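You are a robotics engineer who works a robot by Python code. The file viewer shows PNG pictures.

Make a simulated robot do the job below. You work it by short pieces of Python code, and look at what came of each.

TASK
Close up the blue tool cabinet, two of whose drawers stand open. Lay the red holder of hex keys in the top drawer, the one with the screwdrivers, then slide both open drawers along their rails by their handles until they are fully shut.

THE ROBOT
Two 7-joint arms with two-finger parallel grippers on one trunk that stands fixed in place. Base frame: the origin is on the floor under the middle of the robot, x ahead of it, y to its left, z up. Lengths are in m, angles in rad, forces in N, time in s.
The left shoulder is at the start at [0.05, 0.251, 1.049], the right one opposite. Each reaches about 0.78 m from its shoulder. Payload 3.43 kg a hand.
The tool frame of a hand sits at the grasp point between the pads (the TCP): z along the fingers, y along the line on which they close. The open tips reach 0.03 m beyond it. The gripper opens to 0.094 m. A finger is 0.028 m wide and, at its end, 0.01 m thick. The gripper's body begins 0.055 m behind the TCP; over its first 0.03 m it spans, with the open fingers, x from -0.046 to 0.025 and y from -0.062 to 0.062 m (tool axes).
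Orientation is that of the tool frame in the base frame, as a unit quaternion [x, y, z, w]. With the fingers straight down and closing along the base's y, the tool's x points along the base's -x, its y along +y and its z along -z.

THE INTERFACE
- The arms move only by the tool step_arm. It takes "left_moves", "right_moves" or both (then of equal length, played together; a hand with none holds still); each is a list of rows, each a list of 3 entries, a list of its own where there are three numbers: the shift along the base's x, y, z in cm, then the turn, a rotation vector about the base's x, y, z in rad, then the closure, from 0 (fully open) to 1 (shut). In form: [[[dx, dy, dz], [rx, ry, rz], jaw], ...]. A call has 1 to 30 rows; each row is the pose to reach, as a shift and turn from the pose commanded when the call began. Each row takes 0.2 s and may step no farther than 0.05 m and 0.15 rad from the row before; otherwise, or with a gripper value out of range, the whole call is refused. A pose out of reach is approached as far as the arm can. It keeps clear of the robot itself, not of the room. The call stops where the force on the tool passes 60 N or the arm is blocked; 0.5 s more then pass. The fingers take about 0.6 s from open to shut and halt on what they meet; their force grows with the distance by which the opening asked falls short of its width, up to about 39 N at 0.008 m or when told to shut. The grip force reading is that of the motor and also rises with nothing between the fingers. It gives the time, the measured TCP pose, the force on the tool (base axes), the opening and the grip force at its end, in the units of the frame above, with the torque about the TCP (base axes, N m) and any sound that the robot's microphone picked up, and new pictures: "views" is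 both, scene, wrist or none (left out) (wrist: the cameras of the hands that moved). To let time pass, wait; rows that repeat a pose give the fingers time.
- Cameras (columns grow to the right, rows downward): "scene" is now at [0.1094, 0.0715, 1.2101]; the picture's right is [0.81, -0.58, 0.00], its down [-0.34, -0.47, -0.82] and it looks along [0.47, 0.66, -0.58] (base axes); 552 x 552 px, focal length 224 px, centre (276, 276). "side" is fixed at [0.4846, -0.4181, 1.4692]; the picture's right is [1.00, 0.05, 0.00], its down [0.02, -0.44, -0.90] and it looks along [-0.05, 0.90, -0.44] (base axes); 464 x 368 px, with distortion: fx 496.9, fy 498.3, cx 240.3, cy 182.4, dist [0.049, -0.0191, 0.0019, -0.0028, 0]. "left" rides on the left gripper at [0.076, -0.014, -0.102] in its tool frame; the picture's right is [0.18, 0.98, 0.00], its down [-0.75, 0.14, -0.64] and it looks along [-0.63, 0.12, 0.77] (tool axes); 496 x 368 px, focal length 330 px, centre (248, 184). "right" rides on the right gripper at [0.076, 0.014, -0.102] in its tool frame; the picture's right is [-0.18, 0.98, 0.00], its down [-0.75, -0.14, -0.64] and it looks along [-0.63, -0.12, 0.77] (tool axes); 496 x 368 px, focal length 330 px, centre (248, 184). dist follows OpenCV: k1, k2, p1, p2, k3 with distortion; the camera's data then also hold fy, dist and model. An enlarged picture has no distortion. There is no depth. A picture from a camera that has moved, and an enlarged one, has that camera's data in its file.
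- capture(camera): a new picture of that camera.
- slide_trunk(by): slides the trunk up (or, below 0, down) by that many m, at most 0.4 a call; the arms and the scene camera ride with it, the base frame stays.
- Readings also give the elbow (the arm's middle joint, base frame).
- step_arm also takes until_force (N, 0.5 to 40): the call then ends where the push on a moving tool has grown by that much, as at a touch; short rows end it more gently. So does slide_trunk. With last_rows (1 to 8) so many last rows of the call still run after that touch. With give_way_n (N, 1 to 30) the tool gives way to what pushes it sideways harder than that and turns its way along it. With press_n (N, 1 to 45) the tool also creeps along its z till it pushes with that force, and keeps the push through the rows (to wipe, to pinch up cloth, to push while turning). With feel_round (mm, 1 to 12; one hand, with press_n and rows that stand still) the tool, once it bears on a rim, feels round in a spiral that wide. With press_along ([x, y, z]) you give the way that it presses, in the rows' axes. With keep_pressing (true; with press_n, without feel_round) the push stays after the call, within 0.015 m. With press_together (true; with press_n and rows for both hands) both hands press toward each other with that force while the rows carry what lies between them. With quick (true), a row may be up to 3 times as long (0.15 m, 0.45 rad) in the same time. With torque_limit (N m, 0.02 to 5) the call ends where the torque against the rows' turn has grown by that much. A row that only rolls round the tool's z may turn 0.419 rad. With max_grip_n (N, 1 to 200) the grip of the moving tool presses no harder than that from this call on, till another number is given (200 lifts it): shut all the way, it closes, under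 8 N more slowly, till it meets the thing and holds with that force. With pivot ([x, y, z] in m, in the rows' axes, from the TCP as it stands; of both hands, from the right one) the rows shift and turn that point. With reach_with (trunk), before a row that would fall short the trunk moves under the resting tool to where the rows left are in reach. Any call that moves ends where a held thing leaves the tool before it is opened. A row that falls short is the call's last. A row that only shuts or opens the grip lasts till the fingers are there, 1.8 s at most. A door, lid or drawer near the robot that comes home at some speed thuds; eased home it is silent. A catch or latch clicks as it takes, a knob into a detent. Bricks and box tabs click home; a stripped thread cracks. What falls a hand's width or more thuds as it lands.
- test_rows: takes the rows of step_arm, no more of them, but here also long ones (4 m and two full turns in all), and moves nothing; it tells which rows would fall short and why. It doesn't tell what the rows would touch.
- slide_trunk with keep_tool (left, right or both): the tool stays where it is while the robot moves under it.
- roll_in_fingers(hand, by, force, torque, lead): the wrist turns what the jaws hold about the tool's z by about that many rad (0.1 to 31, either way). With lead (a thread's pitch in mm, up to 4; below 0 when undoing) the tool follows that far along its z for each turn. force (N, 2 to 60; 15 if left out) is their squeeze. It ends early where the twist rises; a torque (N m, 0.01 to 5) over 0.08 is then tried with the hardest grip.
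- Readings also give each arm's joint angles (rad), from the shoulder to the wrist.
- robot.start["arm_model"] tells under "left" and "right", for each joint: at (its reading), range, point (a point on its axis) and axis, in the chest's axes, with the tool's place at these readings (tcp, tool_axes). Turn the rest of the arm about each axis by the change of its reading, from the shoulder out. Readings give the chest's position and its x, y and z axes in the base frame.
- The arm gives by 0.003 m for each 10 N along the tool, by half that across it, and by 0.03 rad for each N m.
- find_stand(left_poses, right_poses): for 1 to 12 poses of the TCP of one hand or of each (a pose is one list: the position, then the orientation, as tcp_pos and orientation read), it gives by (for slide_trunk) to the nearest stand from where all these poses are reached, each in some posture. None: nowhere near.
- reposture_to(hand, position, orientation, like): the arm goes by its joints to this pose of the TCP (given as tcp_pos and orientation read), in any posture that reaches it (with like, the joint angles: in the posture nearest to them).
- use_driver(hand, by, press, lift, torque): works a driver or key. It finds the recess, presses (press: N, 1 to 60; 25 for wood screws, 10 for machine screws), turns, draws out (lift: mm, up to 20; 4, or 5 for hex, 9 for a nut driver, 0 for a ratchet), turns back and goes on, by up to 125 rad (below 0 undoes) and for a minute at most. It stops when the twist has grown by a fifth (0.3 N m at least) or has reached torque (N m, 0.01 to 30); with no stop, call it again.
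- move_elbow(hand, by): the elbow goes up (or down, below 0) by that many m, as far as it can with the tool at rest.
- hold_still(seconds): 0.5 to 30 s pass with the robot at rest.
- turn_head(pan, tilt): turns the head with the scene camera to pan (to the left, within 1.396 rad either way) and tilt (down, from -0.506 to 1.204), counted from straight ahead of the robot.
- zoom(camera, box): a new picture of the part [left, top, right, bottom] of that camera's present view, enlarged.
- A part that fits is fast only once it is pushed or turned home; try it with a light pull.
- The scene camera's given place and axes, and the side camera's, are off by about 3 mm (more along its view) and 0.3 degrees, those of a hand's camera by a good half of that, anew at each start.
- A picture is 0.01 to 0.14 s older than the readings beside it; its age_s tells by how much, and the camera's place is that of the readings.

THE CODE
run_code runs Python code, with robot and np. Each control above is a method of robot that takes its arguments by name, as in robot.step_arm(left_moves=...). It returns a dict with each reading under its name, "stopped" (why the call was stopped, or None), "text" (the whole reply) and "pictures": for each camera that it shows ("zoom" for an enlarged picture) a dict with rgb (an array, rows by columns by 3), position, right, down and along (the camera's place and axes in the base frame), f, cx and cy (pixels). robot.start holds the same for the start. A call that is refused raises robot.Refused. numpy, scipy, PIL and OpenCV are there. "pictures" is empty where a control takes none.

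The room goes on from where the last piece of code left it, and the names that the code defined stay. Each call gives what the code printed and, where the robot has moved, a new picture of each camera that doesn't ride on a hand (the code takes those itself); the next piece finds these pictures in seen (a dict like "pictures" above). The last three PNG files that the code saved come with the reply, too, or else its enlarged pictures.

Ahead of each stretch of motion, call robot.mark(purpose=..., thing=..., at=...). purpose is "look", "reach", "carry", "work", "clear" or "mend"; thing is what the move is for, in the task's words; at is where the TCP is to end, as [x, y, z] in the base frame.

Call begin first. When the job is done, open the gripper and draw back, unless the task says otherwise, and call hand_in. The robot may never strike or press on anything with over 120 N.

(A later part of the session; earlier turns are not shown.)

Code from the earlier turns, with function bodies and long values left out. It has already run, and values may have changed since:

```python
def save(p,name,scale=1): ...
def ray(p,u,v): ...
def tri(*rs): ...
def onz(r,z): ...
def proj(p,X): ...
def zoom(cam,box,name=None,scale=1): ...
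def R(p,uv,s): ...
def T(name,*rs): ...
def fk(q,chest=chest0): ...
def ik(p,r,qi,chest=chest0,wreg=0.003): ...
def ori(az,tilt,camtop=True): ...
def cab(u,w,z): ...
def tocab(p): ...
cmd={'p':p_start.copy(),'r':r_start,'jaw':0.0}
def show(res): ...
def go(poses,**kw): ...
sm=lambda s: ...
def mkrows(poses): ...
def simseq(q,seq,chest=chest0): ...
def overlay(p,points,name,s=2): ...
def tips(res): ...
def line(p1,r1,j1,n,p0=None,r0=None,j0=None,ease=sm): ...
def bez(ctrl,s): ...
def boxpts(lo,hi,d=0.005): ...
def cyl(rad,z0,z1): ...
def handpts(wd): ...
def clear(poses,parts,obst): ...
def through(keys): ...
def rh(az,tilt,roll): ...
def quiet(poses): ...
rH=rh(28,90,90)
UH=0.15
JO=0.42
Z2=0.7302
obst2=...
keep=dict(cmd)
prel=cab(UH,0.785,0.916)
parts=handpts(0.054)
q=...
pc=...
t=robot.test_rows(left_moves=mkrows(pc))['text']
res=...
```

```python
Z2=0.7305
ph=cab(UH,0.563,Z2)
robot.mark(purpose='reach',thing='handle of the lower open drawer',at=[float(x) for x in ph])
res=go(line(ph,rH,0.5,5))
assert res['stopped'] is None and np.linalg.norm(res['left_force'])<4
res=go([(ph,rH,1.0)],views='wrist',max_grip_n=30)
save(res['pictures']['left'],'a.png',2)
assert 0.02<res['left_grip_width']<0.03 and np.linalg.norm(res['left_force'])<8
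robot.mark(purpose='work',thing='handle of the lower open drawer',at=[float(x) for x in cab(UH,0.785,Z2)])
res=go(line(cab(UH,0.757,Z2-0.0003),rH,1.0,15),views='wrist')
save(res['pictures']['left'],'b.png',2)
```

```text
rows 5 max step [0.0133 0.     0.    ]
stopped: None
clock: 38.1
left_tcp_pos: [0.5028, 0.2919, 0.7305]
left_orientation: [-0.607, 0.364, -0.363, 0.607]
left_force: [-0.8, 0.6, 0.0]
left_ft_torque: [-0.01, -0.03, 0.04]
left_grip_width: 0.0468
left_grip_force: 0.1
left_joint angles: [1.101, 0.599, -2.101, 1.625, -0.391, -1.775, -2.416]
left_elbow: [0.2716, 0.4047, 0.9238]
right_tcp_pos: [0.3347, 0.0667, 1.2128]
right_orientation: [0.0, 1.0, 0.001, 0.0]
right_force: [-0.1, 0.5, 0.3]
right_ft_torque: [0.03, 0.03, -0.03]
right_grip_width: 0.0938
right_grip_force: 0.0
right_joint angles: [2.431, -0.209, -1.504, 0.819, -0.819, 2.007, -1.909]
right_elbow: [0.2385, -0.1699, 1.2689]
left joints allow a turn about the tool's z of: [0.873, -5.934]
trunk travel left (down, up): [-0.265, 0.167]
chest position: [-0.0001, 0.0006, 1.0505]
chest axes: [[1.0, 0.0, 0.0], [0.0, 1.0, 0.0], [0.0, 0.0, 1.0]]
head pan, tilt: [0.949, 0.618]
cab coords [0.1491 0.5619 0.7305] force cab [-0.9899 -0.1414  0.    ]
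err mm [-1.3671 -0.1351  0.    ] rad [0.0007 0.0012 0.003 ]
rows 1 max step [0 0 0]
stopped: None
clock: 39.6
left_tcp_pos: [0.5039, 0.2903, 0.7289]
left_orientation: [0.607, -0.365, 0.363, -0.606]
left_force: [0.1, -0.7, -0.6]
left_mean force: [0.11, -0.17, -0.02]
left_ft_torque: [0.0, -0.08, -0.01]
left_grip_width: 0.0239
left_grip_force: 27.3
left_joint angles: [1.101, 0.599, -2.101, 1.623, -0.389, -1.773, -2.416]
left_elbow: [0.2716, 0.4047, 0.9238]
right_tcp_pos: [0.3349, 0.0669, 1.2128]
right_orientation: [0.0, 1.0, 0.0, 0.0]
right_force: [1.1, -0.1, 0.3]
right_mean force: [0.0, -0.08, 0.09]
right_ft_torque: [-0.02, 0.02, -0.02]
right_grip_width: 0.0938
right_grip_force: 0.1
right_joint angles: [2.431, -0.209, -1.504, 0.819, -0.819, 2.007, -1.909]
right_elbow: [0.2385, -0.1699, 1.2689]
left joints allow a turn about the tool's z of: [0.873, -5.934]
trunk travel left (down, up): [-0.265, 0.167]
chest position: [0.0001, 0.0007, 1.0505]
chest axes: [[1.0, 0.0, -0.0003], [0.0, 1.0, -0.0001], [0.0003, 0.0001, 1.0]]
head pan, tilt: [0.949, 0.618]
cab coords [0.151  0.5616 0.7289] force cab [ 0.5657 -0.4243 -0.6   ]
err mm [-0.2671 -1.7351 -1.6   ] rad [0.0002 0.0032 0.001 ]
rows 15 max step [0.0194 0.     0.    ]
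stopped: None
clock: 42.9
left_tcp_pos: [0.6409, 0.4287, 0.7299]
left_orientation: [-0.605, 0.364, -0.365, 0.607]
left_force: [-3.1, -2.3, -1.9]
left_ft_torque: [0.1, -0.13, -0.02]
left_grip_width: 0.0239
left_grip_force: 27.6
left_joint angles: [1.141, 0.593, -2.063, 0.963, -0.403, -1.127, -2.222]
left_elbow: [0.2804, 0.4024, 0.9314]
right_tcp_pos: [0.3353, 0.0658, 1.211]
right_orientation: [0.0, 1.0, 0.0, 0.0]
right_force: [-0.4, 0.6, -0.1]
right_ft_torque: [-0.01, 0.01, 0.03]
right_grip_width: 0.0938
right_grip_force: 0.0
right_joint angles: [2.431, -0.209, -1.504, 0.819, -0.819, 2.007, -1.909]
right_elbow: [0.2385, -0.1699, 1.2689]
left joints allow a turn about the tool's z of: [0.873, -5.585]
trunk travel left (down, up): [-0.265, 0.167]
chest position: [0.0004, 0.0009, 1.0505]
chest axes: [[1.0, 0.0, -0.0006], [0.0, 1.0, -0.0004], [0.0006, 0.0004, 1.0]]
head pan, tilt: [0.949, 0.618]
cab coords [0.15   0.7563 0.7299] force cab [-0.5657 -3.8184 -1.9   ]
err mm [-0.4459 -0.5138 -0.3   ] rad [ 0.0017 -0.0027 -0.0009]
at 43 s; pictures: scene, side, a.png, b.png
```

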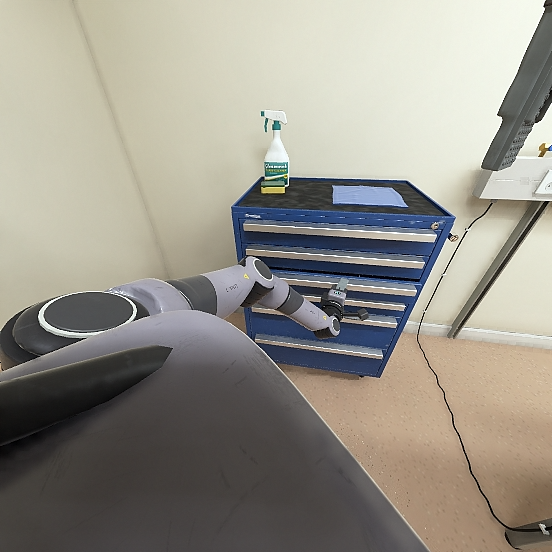

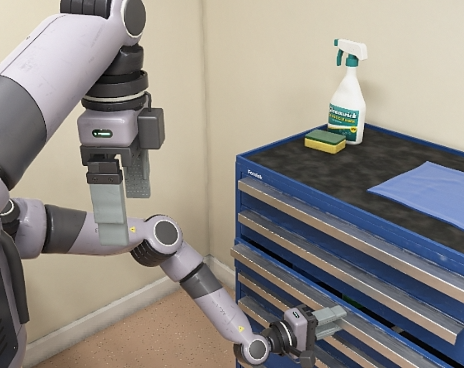

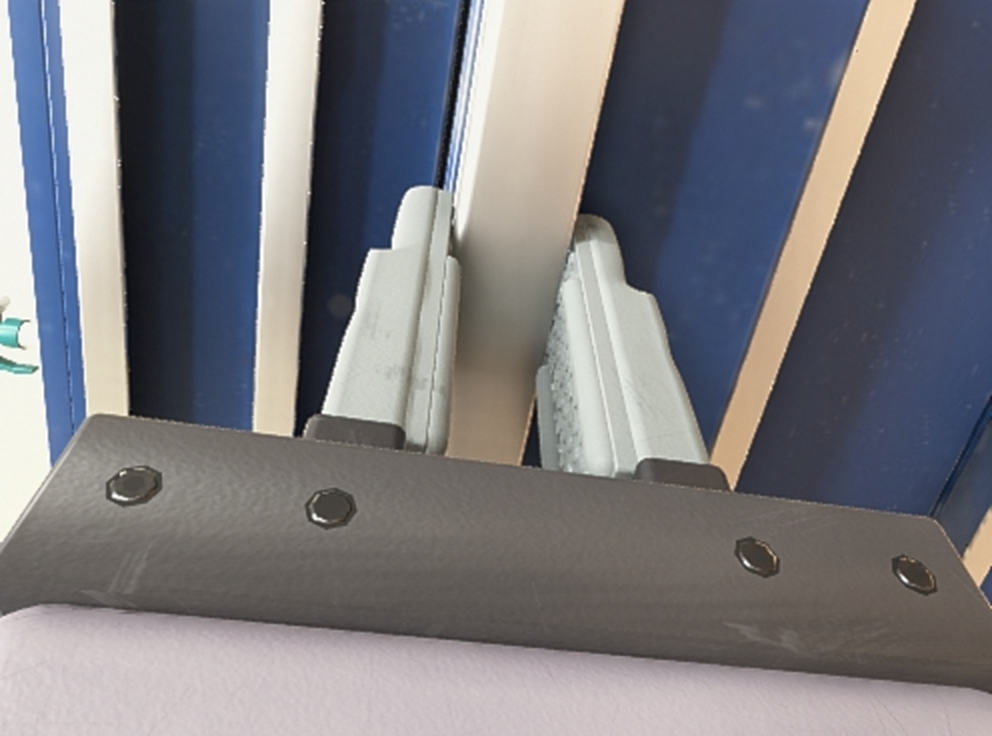

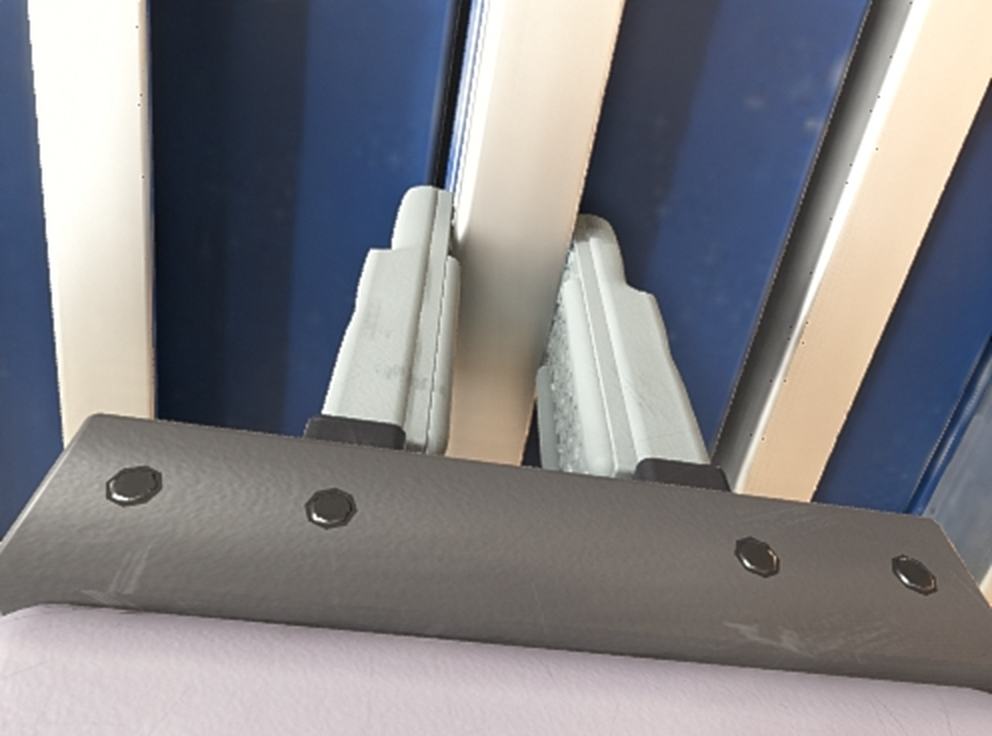

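```python
Z2=Z2-0.0003
robot.mark(purpose='work',thing='handle of the lower open drawer',at=[float(x) for x in cab(UH,0.784,Z2)])
res=go([(cab(UH,w,Z2),rH,1.0) for w in np.linspace(0.761,0.788,8)],views='wrist',until_force=18)
save(res['pictures']['left'],'a.png',2)
zoom('side',[200,170,350,320],'c.png',2);
zoom('scene',[360,235,450,325],'b.png',1.6);
```

```text
rows 8 max step [0.004 0.    0.   ]
stopped: None
clock: 44.9
left_tcp_pos: [0.6598, 0.4466, 0.7285]
left_orientation: [-0.605, 0.364, -0.365, 0.607]
left_force: [-11.3, -7.5, -0.2]
left_ft_torque: [0.1, -0.11, 0.1]
left_grip_width: 0.0239
left_grip_force: 27.4
left_joint angles: [1.121, 0.539, -2.056, 0.78, -0.419, -1.009, -2.166]
left_elbow: [0.2825, 0.3904, 0.9247]
right_tcp_pos: [0.3333, 0.0659, 1.212]
right_orientation: [0.0, 1.0, 0.001, 0.001]
right_force: [0.5, 0.1, -0.3]
right_ft_torque: [0.0, 0.02, 0.03]
right_grip_width: 0.0938
right_grip_force: 0.0
right_joint angles: [2.429, -0.209, -1.504, 0.82, -0.819, 2.007, -1.909]
right_elbow: [0.2385, -0.1699, 1.2689]
left joints allow a turn about the tool's z of: [1.047, -5.411]
trunk travel left (down, up): [-0.265, 0.167]
chest position: [-0.0009, 0.0002, 1.0512]
chest axes: [[1.0, 0.0, 0.0008], [0.0, 1.0, 0.0006], [-0.0008, -0.0006, 1.0]]
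head pan, tilt: [0.949, 0.616]
heard: click
cab coords [0.1508 0.7823 0.7285] force cab [ -2.687  -13.2936  -0.2   ]
err mm [-3.4662 -4.5341 -1.7   ] rad [ 0.0017 -0.0027 -0.0009]
at 45 s; pictures: scene, side, a.png, c.png, b.png
```

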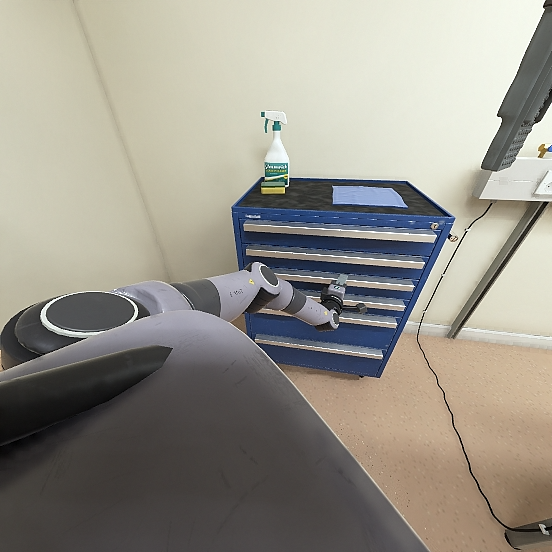

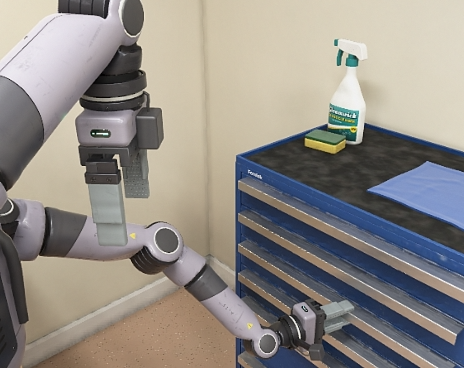

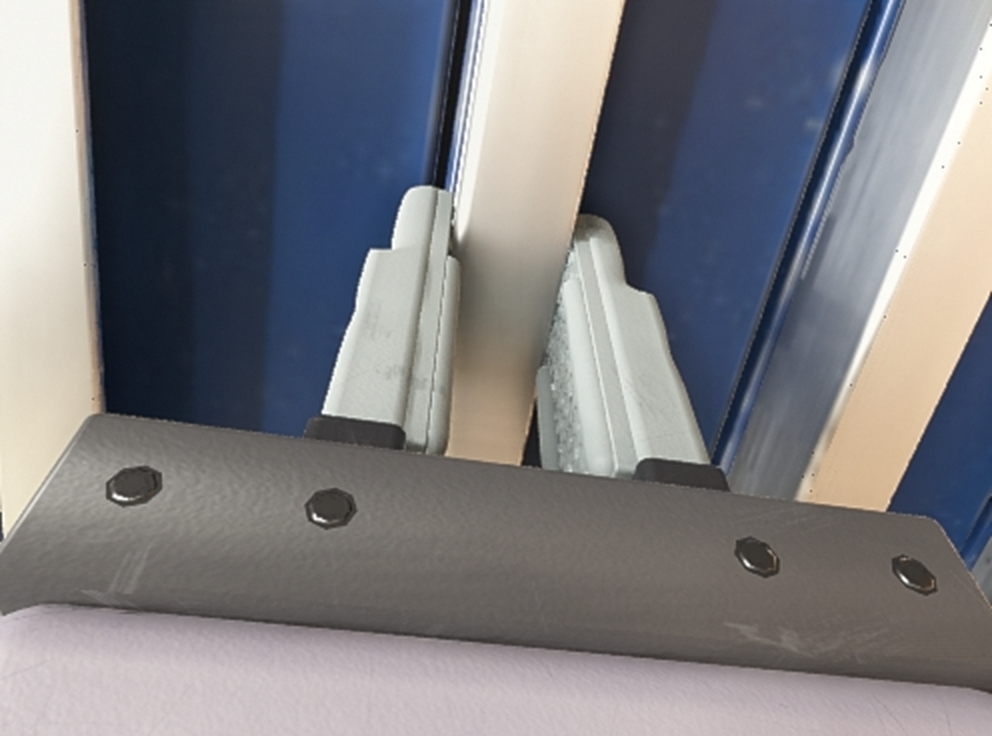

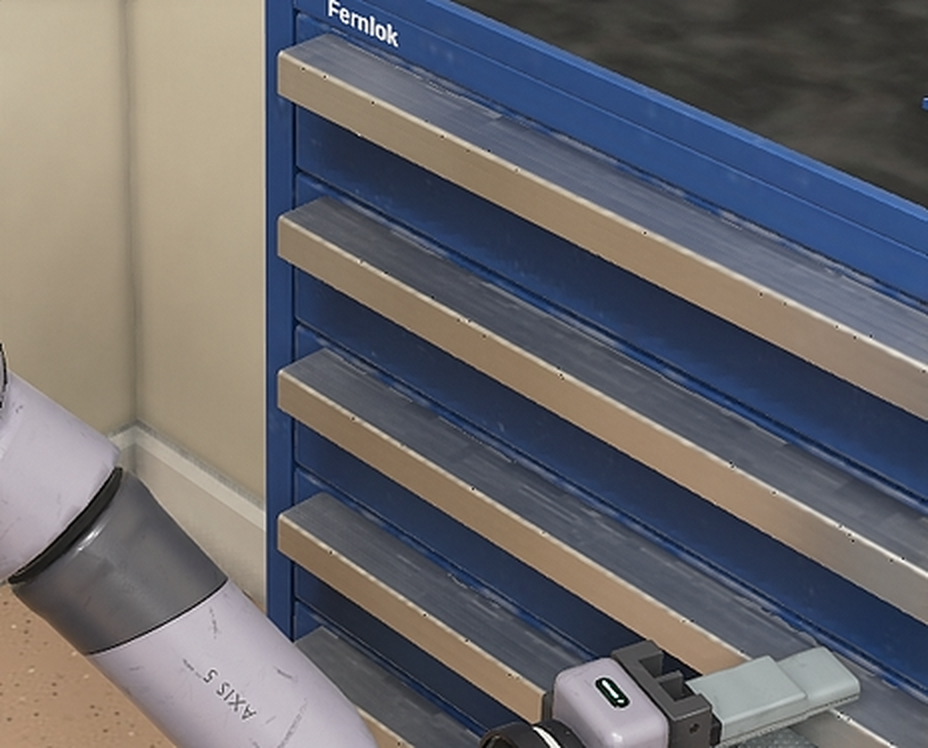

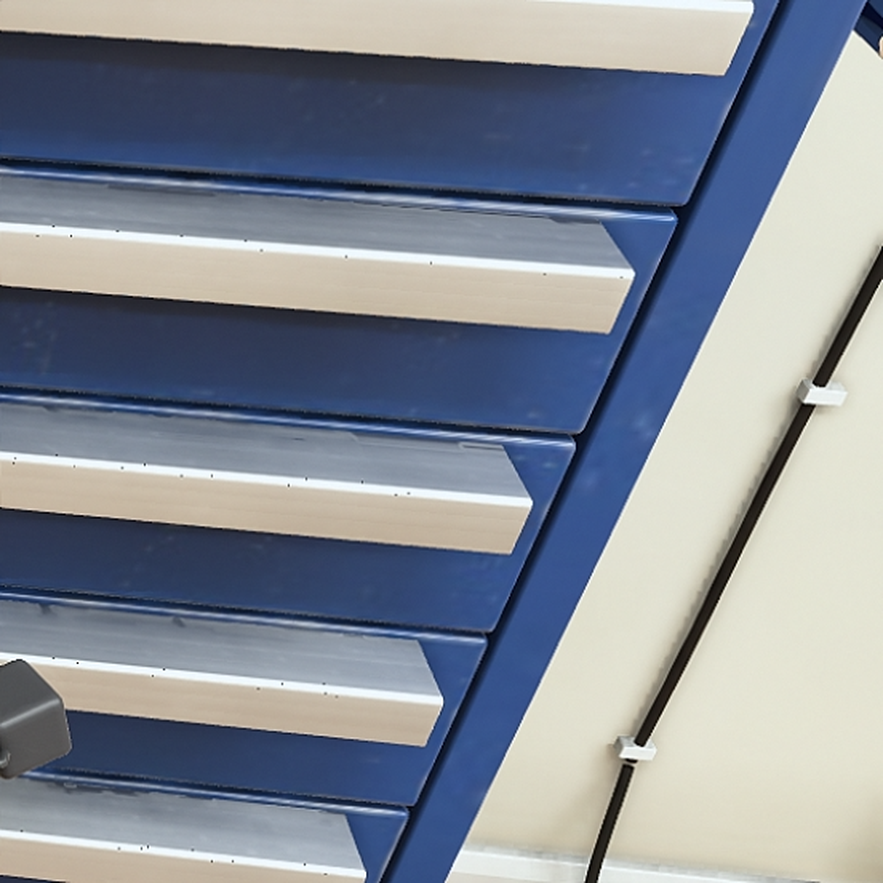

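```python
prel=cab(UH,0.784,Z2); pend=cab(UH,0.62,0.745)
robot.mark(purpose='clear',thing='handle of the lower open drawer',at=[float(x) for x in pend])
res=go([(prel,rH,1),(prel,rH,JO)])
assert res['left_grip_width']>0.05
res=go(line(pend,rH,0.0,9),views='wrist')
zoom('side',[200,140,420,360],'c.png',2);
zoom('scene',[200,100,490,390],'b.png',1.6);
zoom('side',[222,165,322,295],'a.png',2);
```

```text
rows 2 max step [0.004 0.    0.   ]
stopped: None
clock: 46.0
left_tcp_pos: [0.6608, 0.4488, 0.7297]
left_orientation: [-0.605, 0.364, -0.365, 0.607]
left_force: [-0.8, -0.2, -0.1]
left_ft_torque: [0.0, -0.01, 0.0]
left_grip_width: 0.055
left_grip_force: 0.2
left_joint angles: [1.121, 0.538, -2.056, 0.77, -0.421, -1.0, -2.162]
left_elbow: [0.2839, 0.3875, 0.9267]
right_tcp_pos: [0.3346, 0.0659, 1.2129]
right_orientation: [0.0, 1.0, 0.001, 0.0]
right_force: [0.6, -0.5, -0.7]
right_ft_torque: [-0.02, 0.01, -0.01]
right_grip_width: 0.0938
right_grip_force: 0.1
right_joint angles: [2.429, -0.209, -1.504, 0.82, -0.819, 2.007, -1.909]
right_elbow: [0.2385, -0.1699, 1.2689]
left joints allow a turn about the tool's z of: [1.047, -5.411]
trunk travel left (down, up): [-0.265, 0.167]
chest position: [-0.0007, 0.0001, 1.05]
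chest axes: [[1.0, 0.0, 0.0], [0.0, 1.0, 0.0], [0.0, 0.0, 1.0]]
head pan, tilt: [0.949, 0.618]
cab coords [0.1499 0.7846 0.7297] force cab [-0.4243 -0.7071 -0.1   ]
err mm [ 0.3623  0.4943 -0.5   ] rad [ 0.0017 -0.0027 -0.0009]
rows 9 max step [0.0273 0.     0.    ]
stopped: None
clock: 48.2
left_tcp_pos: [0.5436, 0.3319, 0.7442]
left_orientation: [0.606, -0.367, 0.364, -0.604]
left_force: [-0.7, -0.3, -0.2]
left_ft_torque: [-0.02, -0.04, -0.02]
left_grip_width: 0.0933
left_grip_force: 0.1
left_joint angles: [1.169, 0.675, -2.086, 1.559, -0.379, -1.6, -2.409]
left_elbow: [0.2724, 0.4241, 0.946]
right_tcp_pos: [0.3345, 0.066, 1.2129]
right_orientation: [0.0, 1.0, 0.0, 0.0]
right_force: [0.7, 0.4, 0.0]
right_ft_torque: [0.02, 0.0, 0.0]
right_grip_width: 0.0938
right_grip_force: 0.1
right_joint angles: [2.433, -0.213, -1.503, 0.812, -0.819, 2.011, -1.913]
right_elbow: [0.236, -0.1654, 1.2685]
left joints allow a turn about the tool's z of: [0.873, -5.934]
trunk travel left (down, up): [-0.265, 0.167]
chest position: [-0.0008, -0.0001, 1.0482]
chest axes: [[1.0, 0.0, 0.0], [0.0, 1.0, 0.0], [0.0, 0.0, 1.0]]
head pan, tilt: [0.949, 0.618]
cab coords [0.1497 0.6191 0.7442] force cab [-0.2828 -0.7071 -0.2   ]
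err mm [-0.8722 -0.4402 -0.8   ] rad [-0.0002  0.0051 -0.0048]
at 48 s; pictures: scene, side, c.png, b.png, a.png
```

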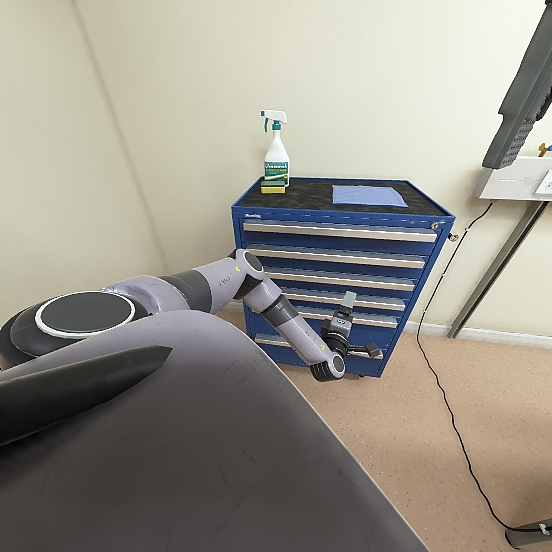

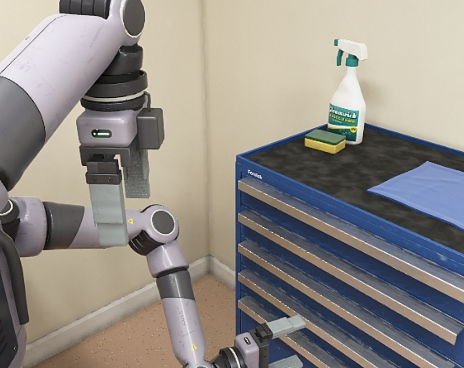

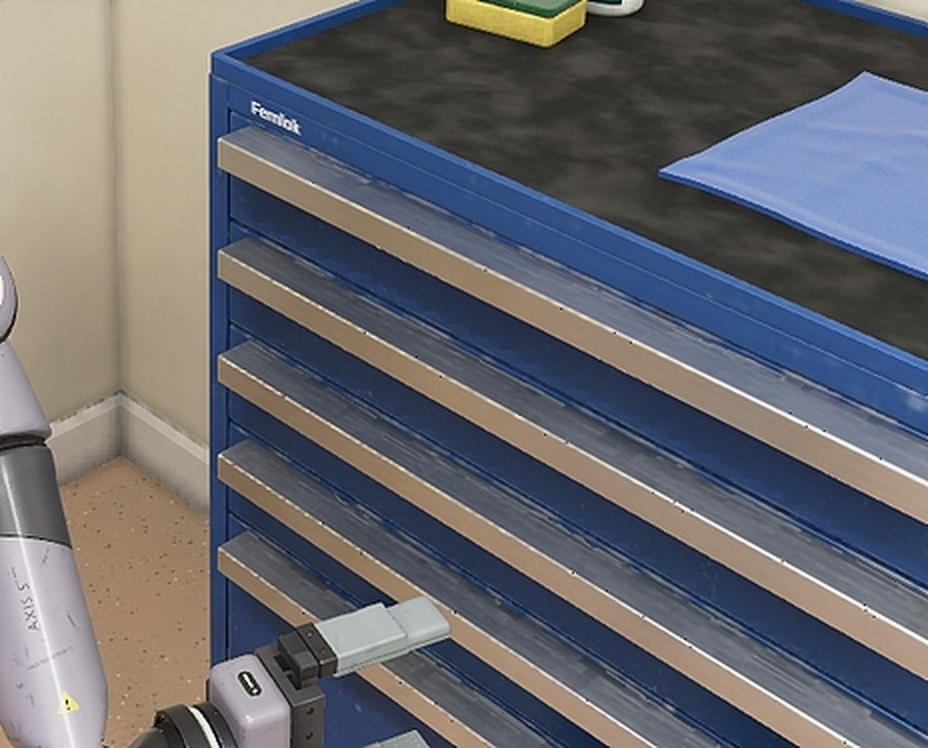

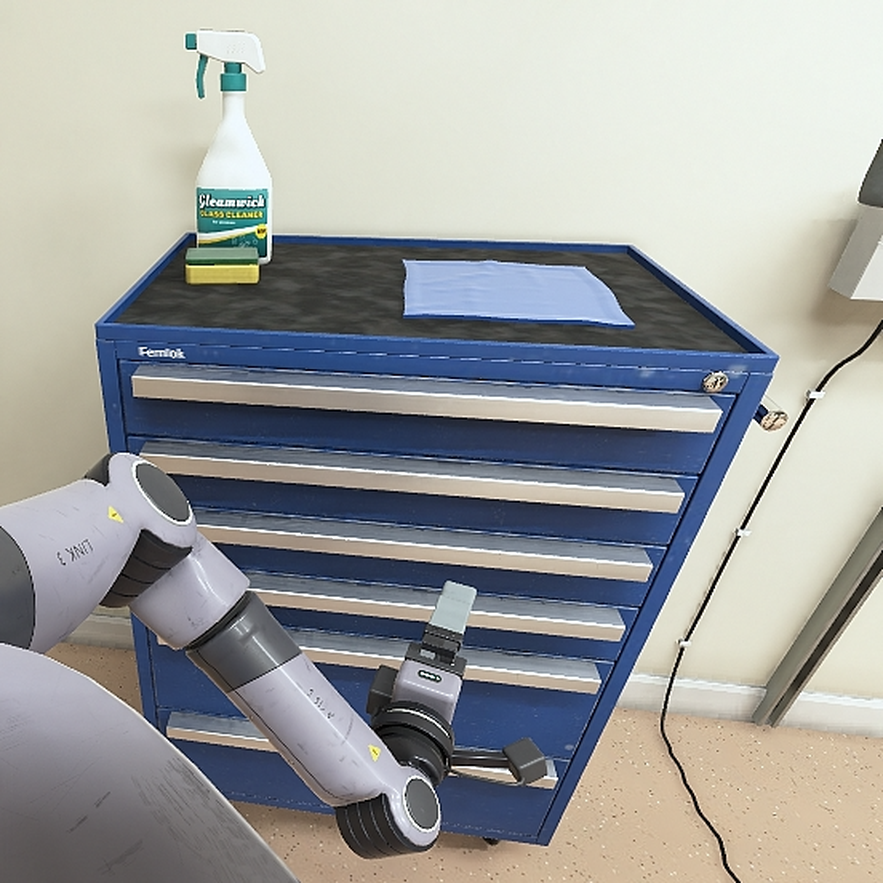

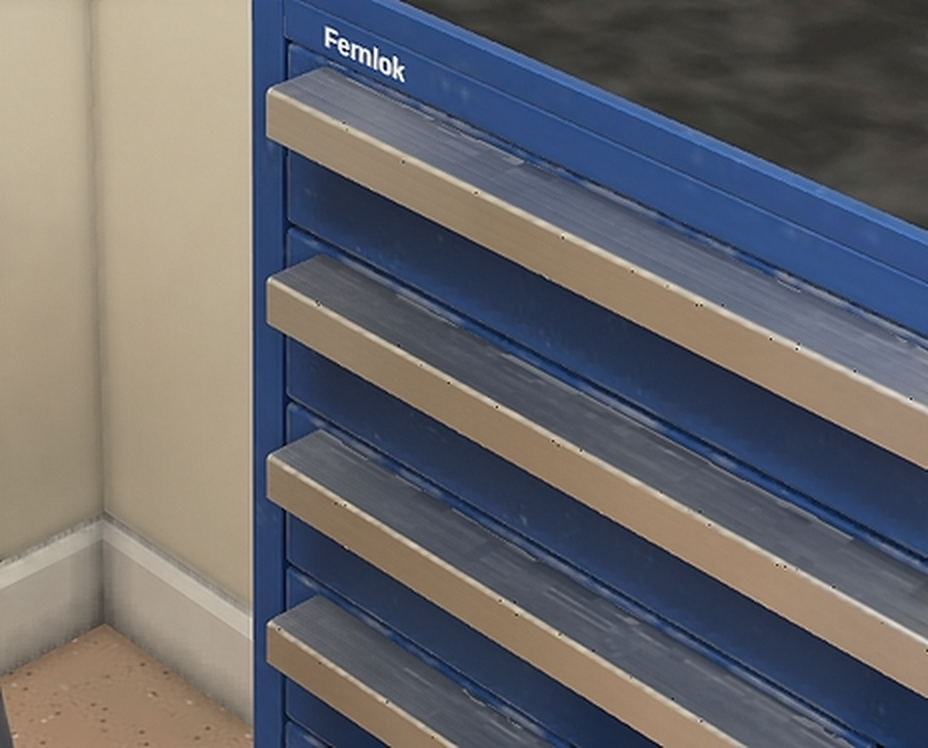

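Request:
hand_in()

```text
Handed in.
```

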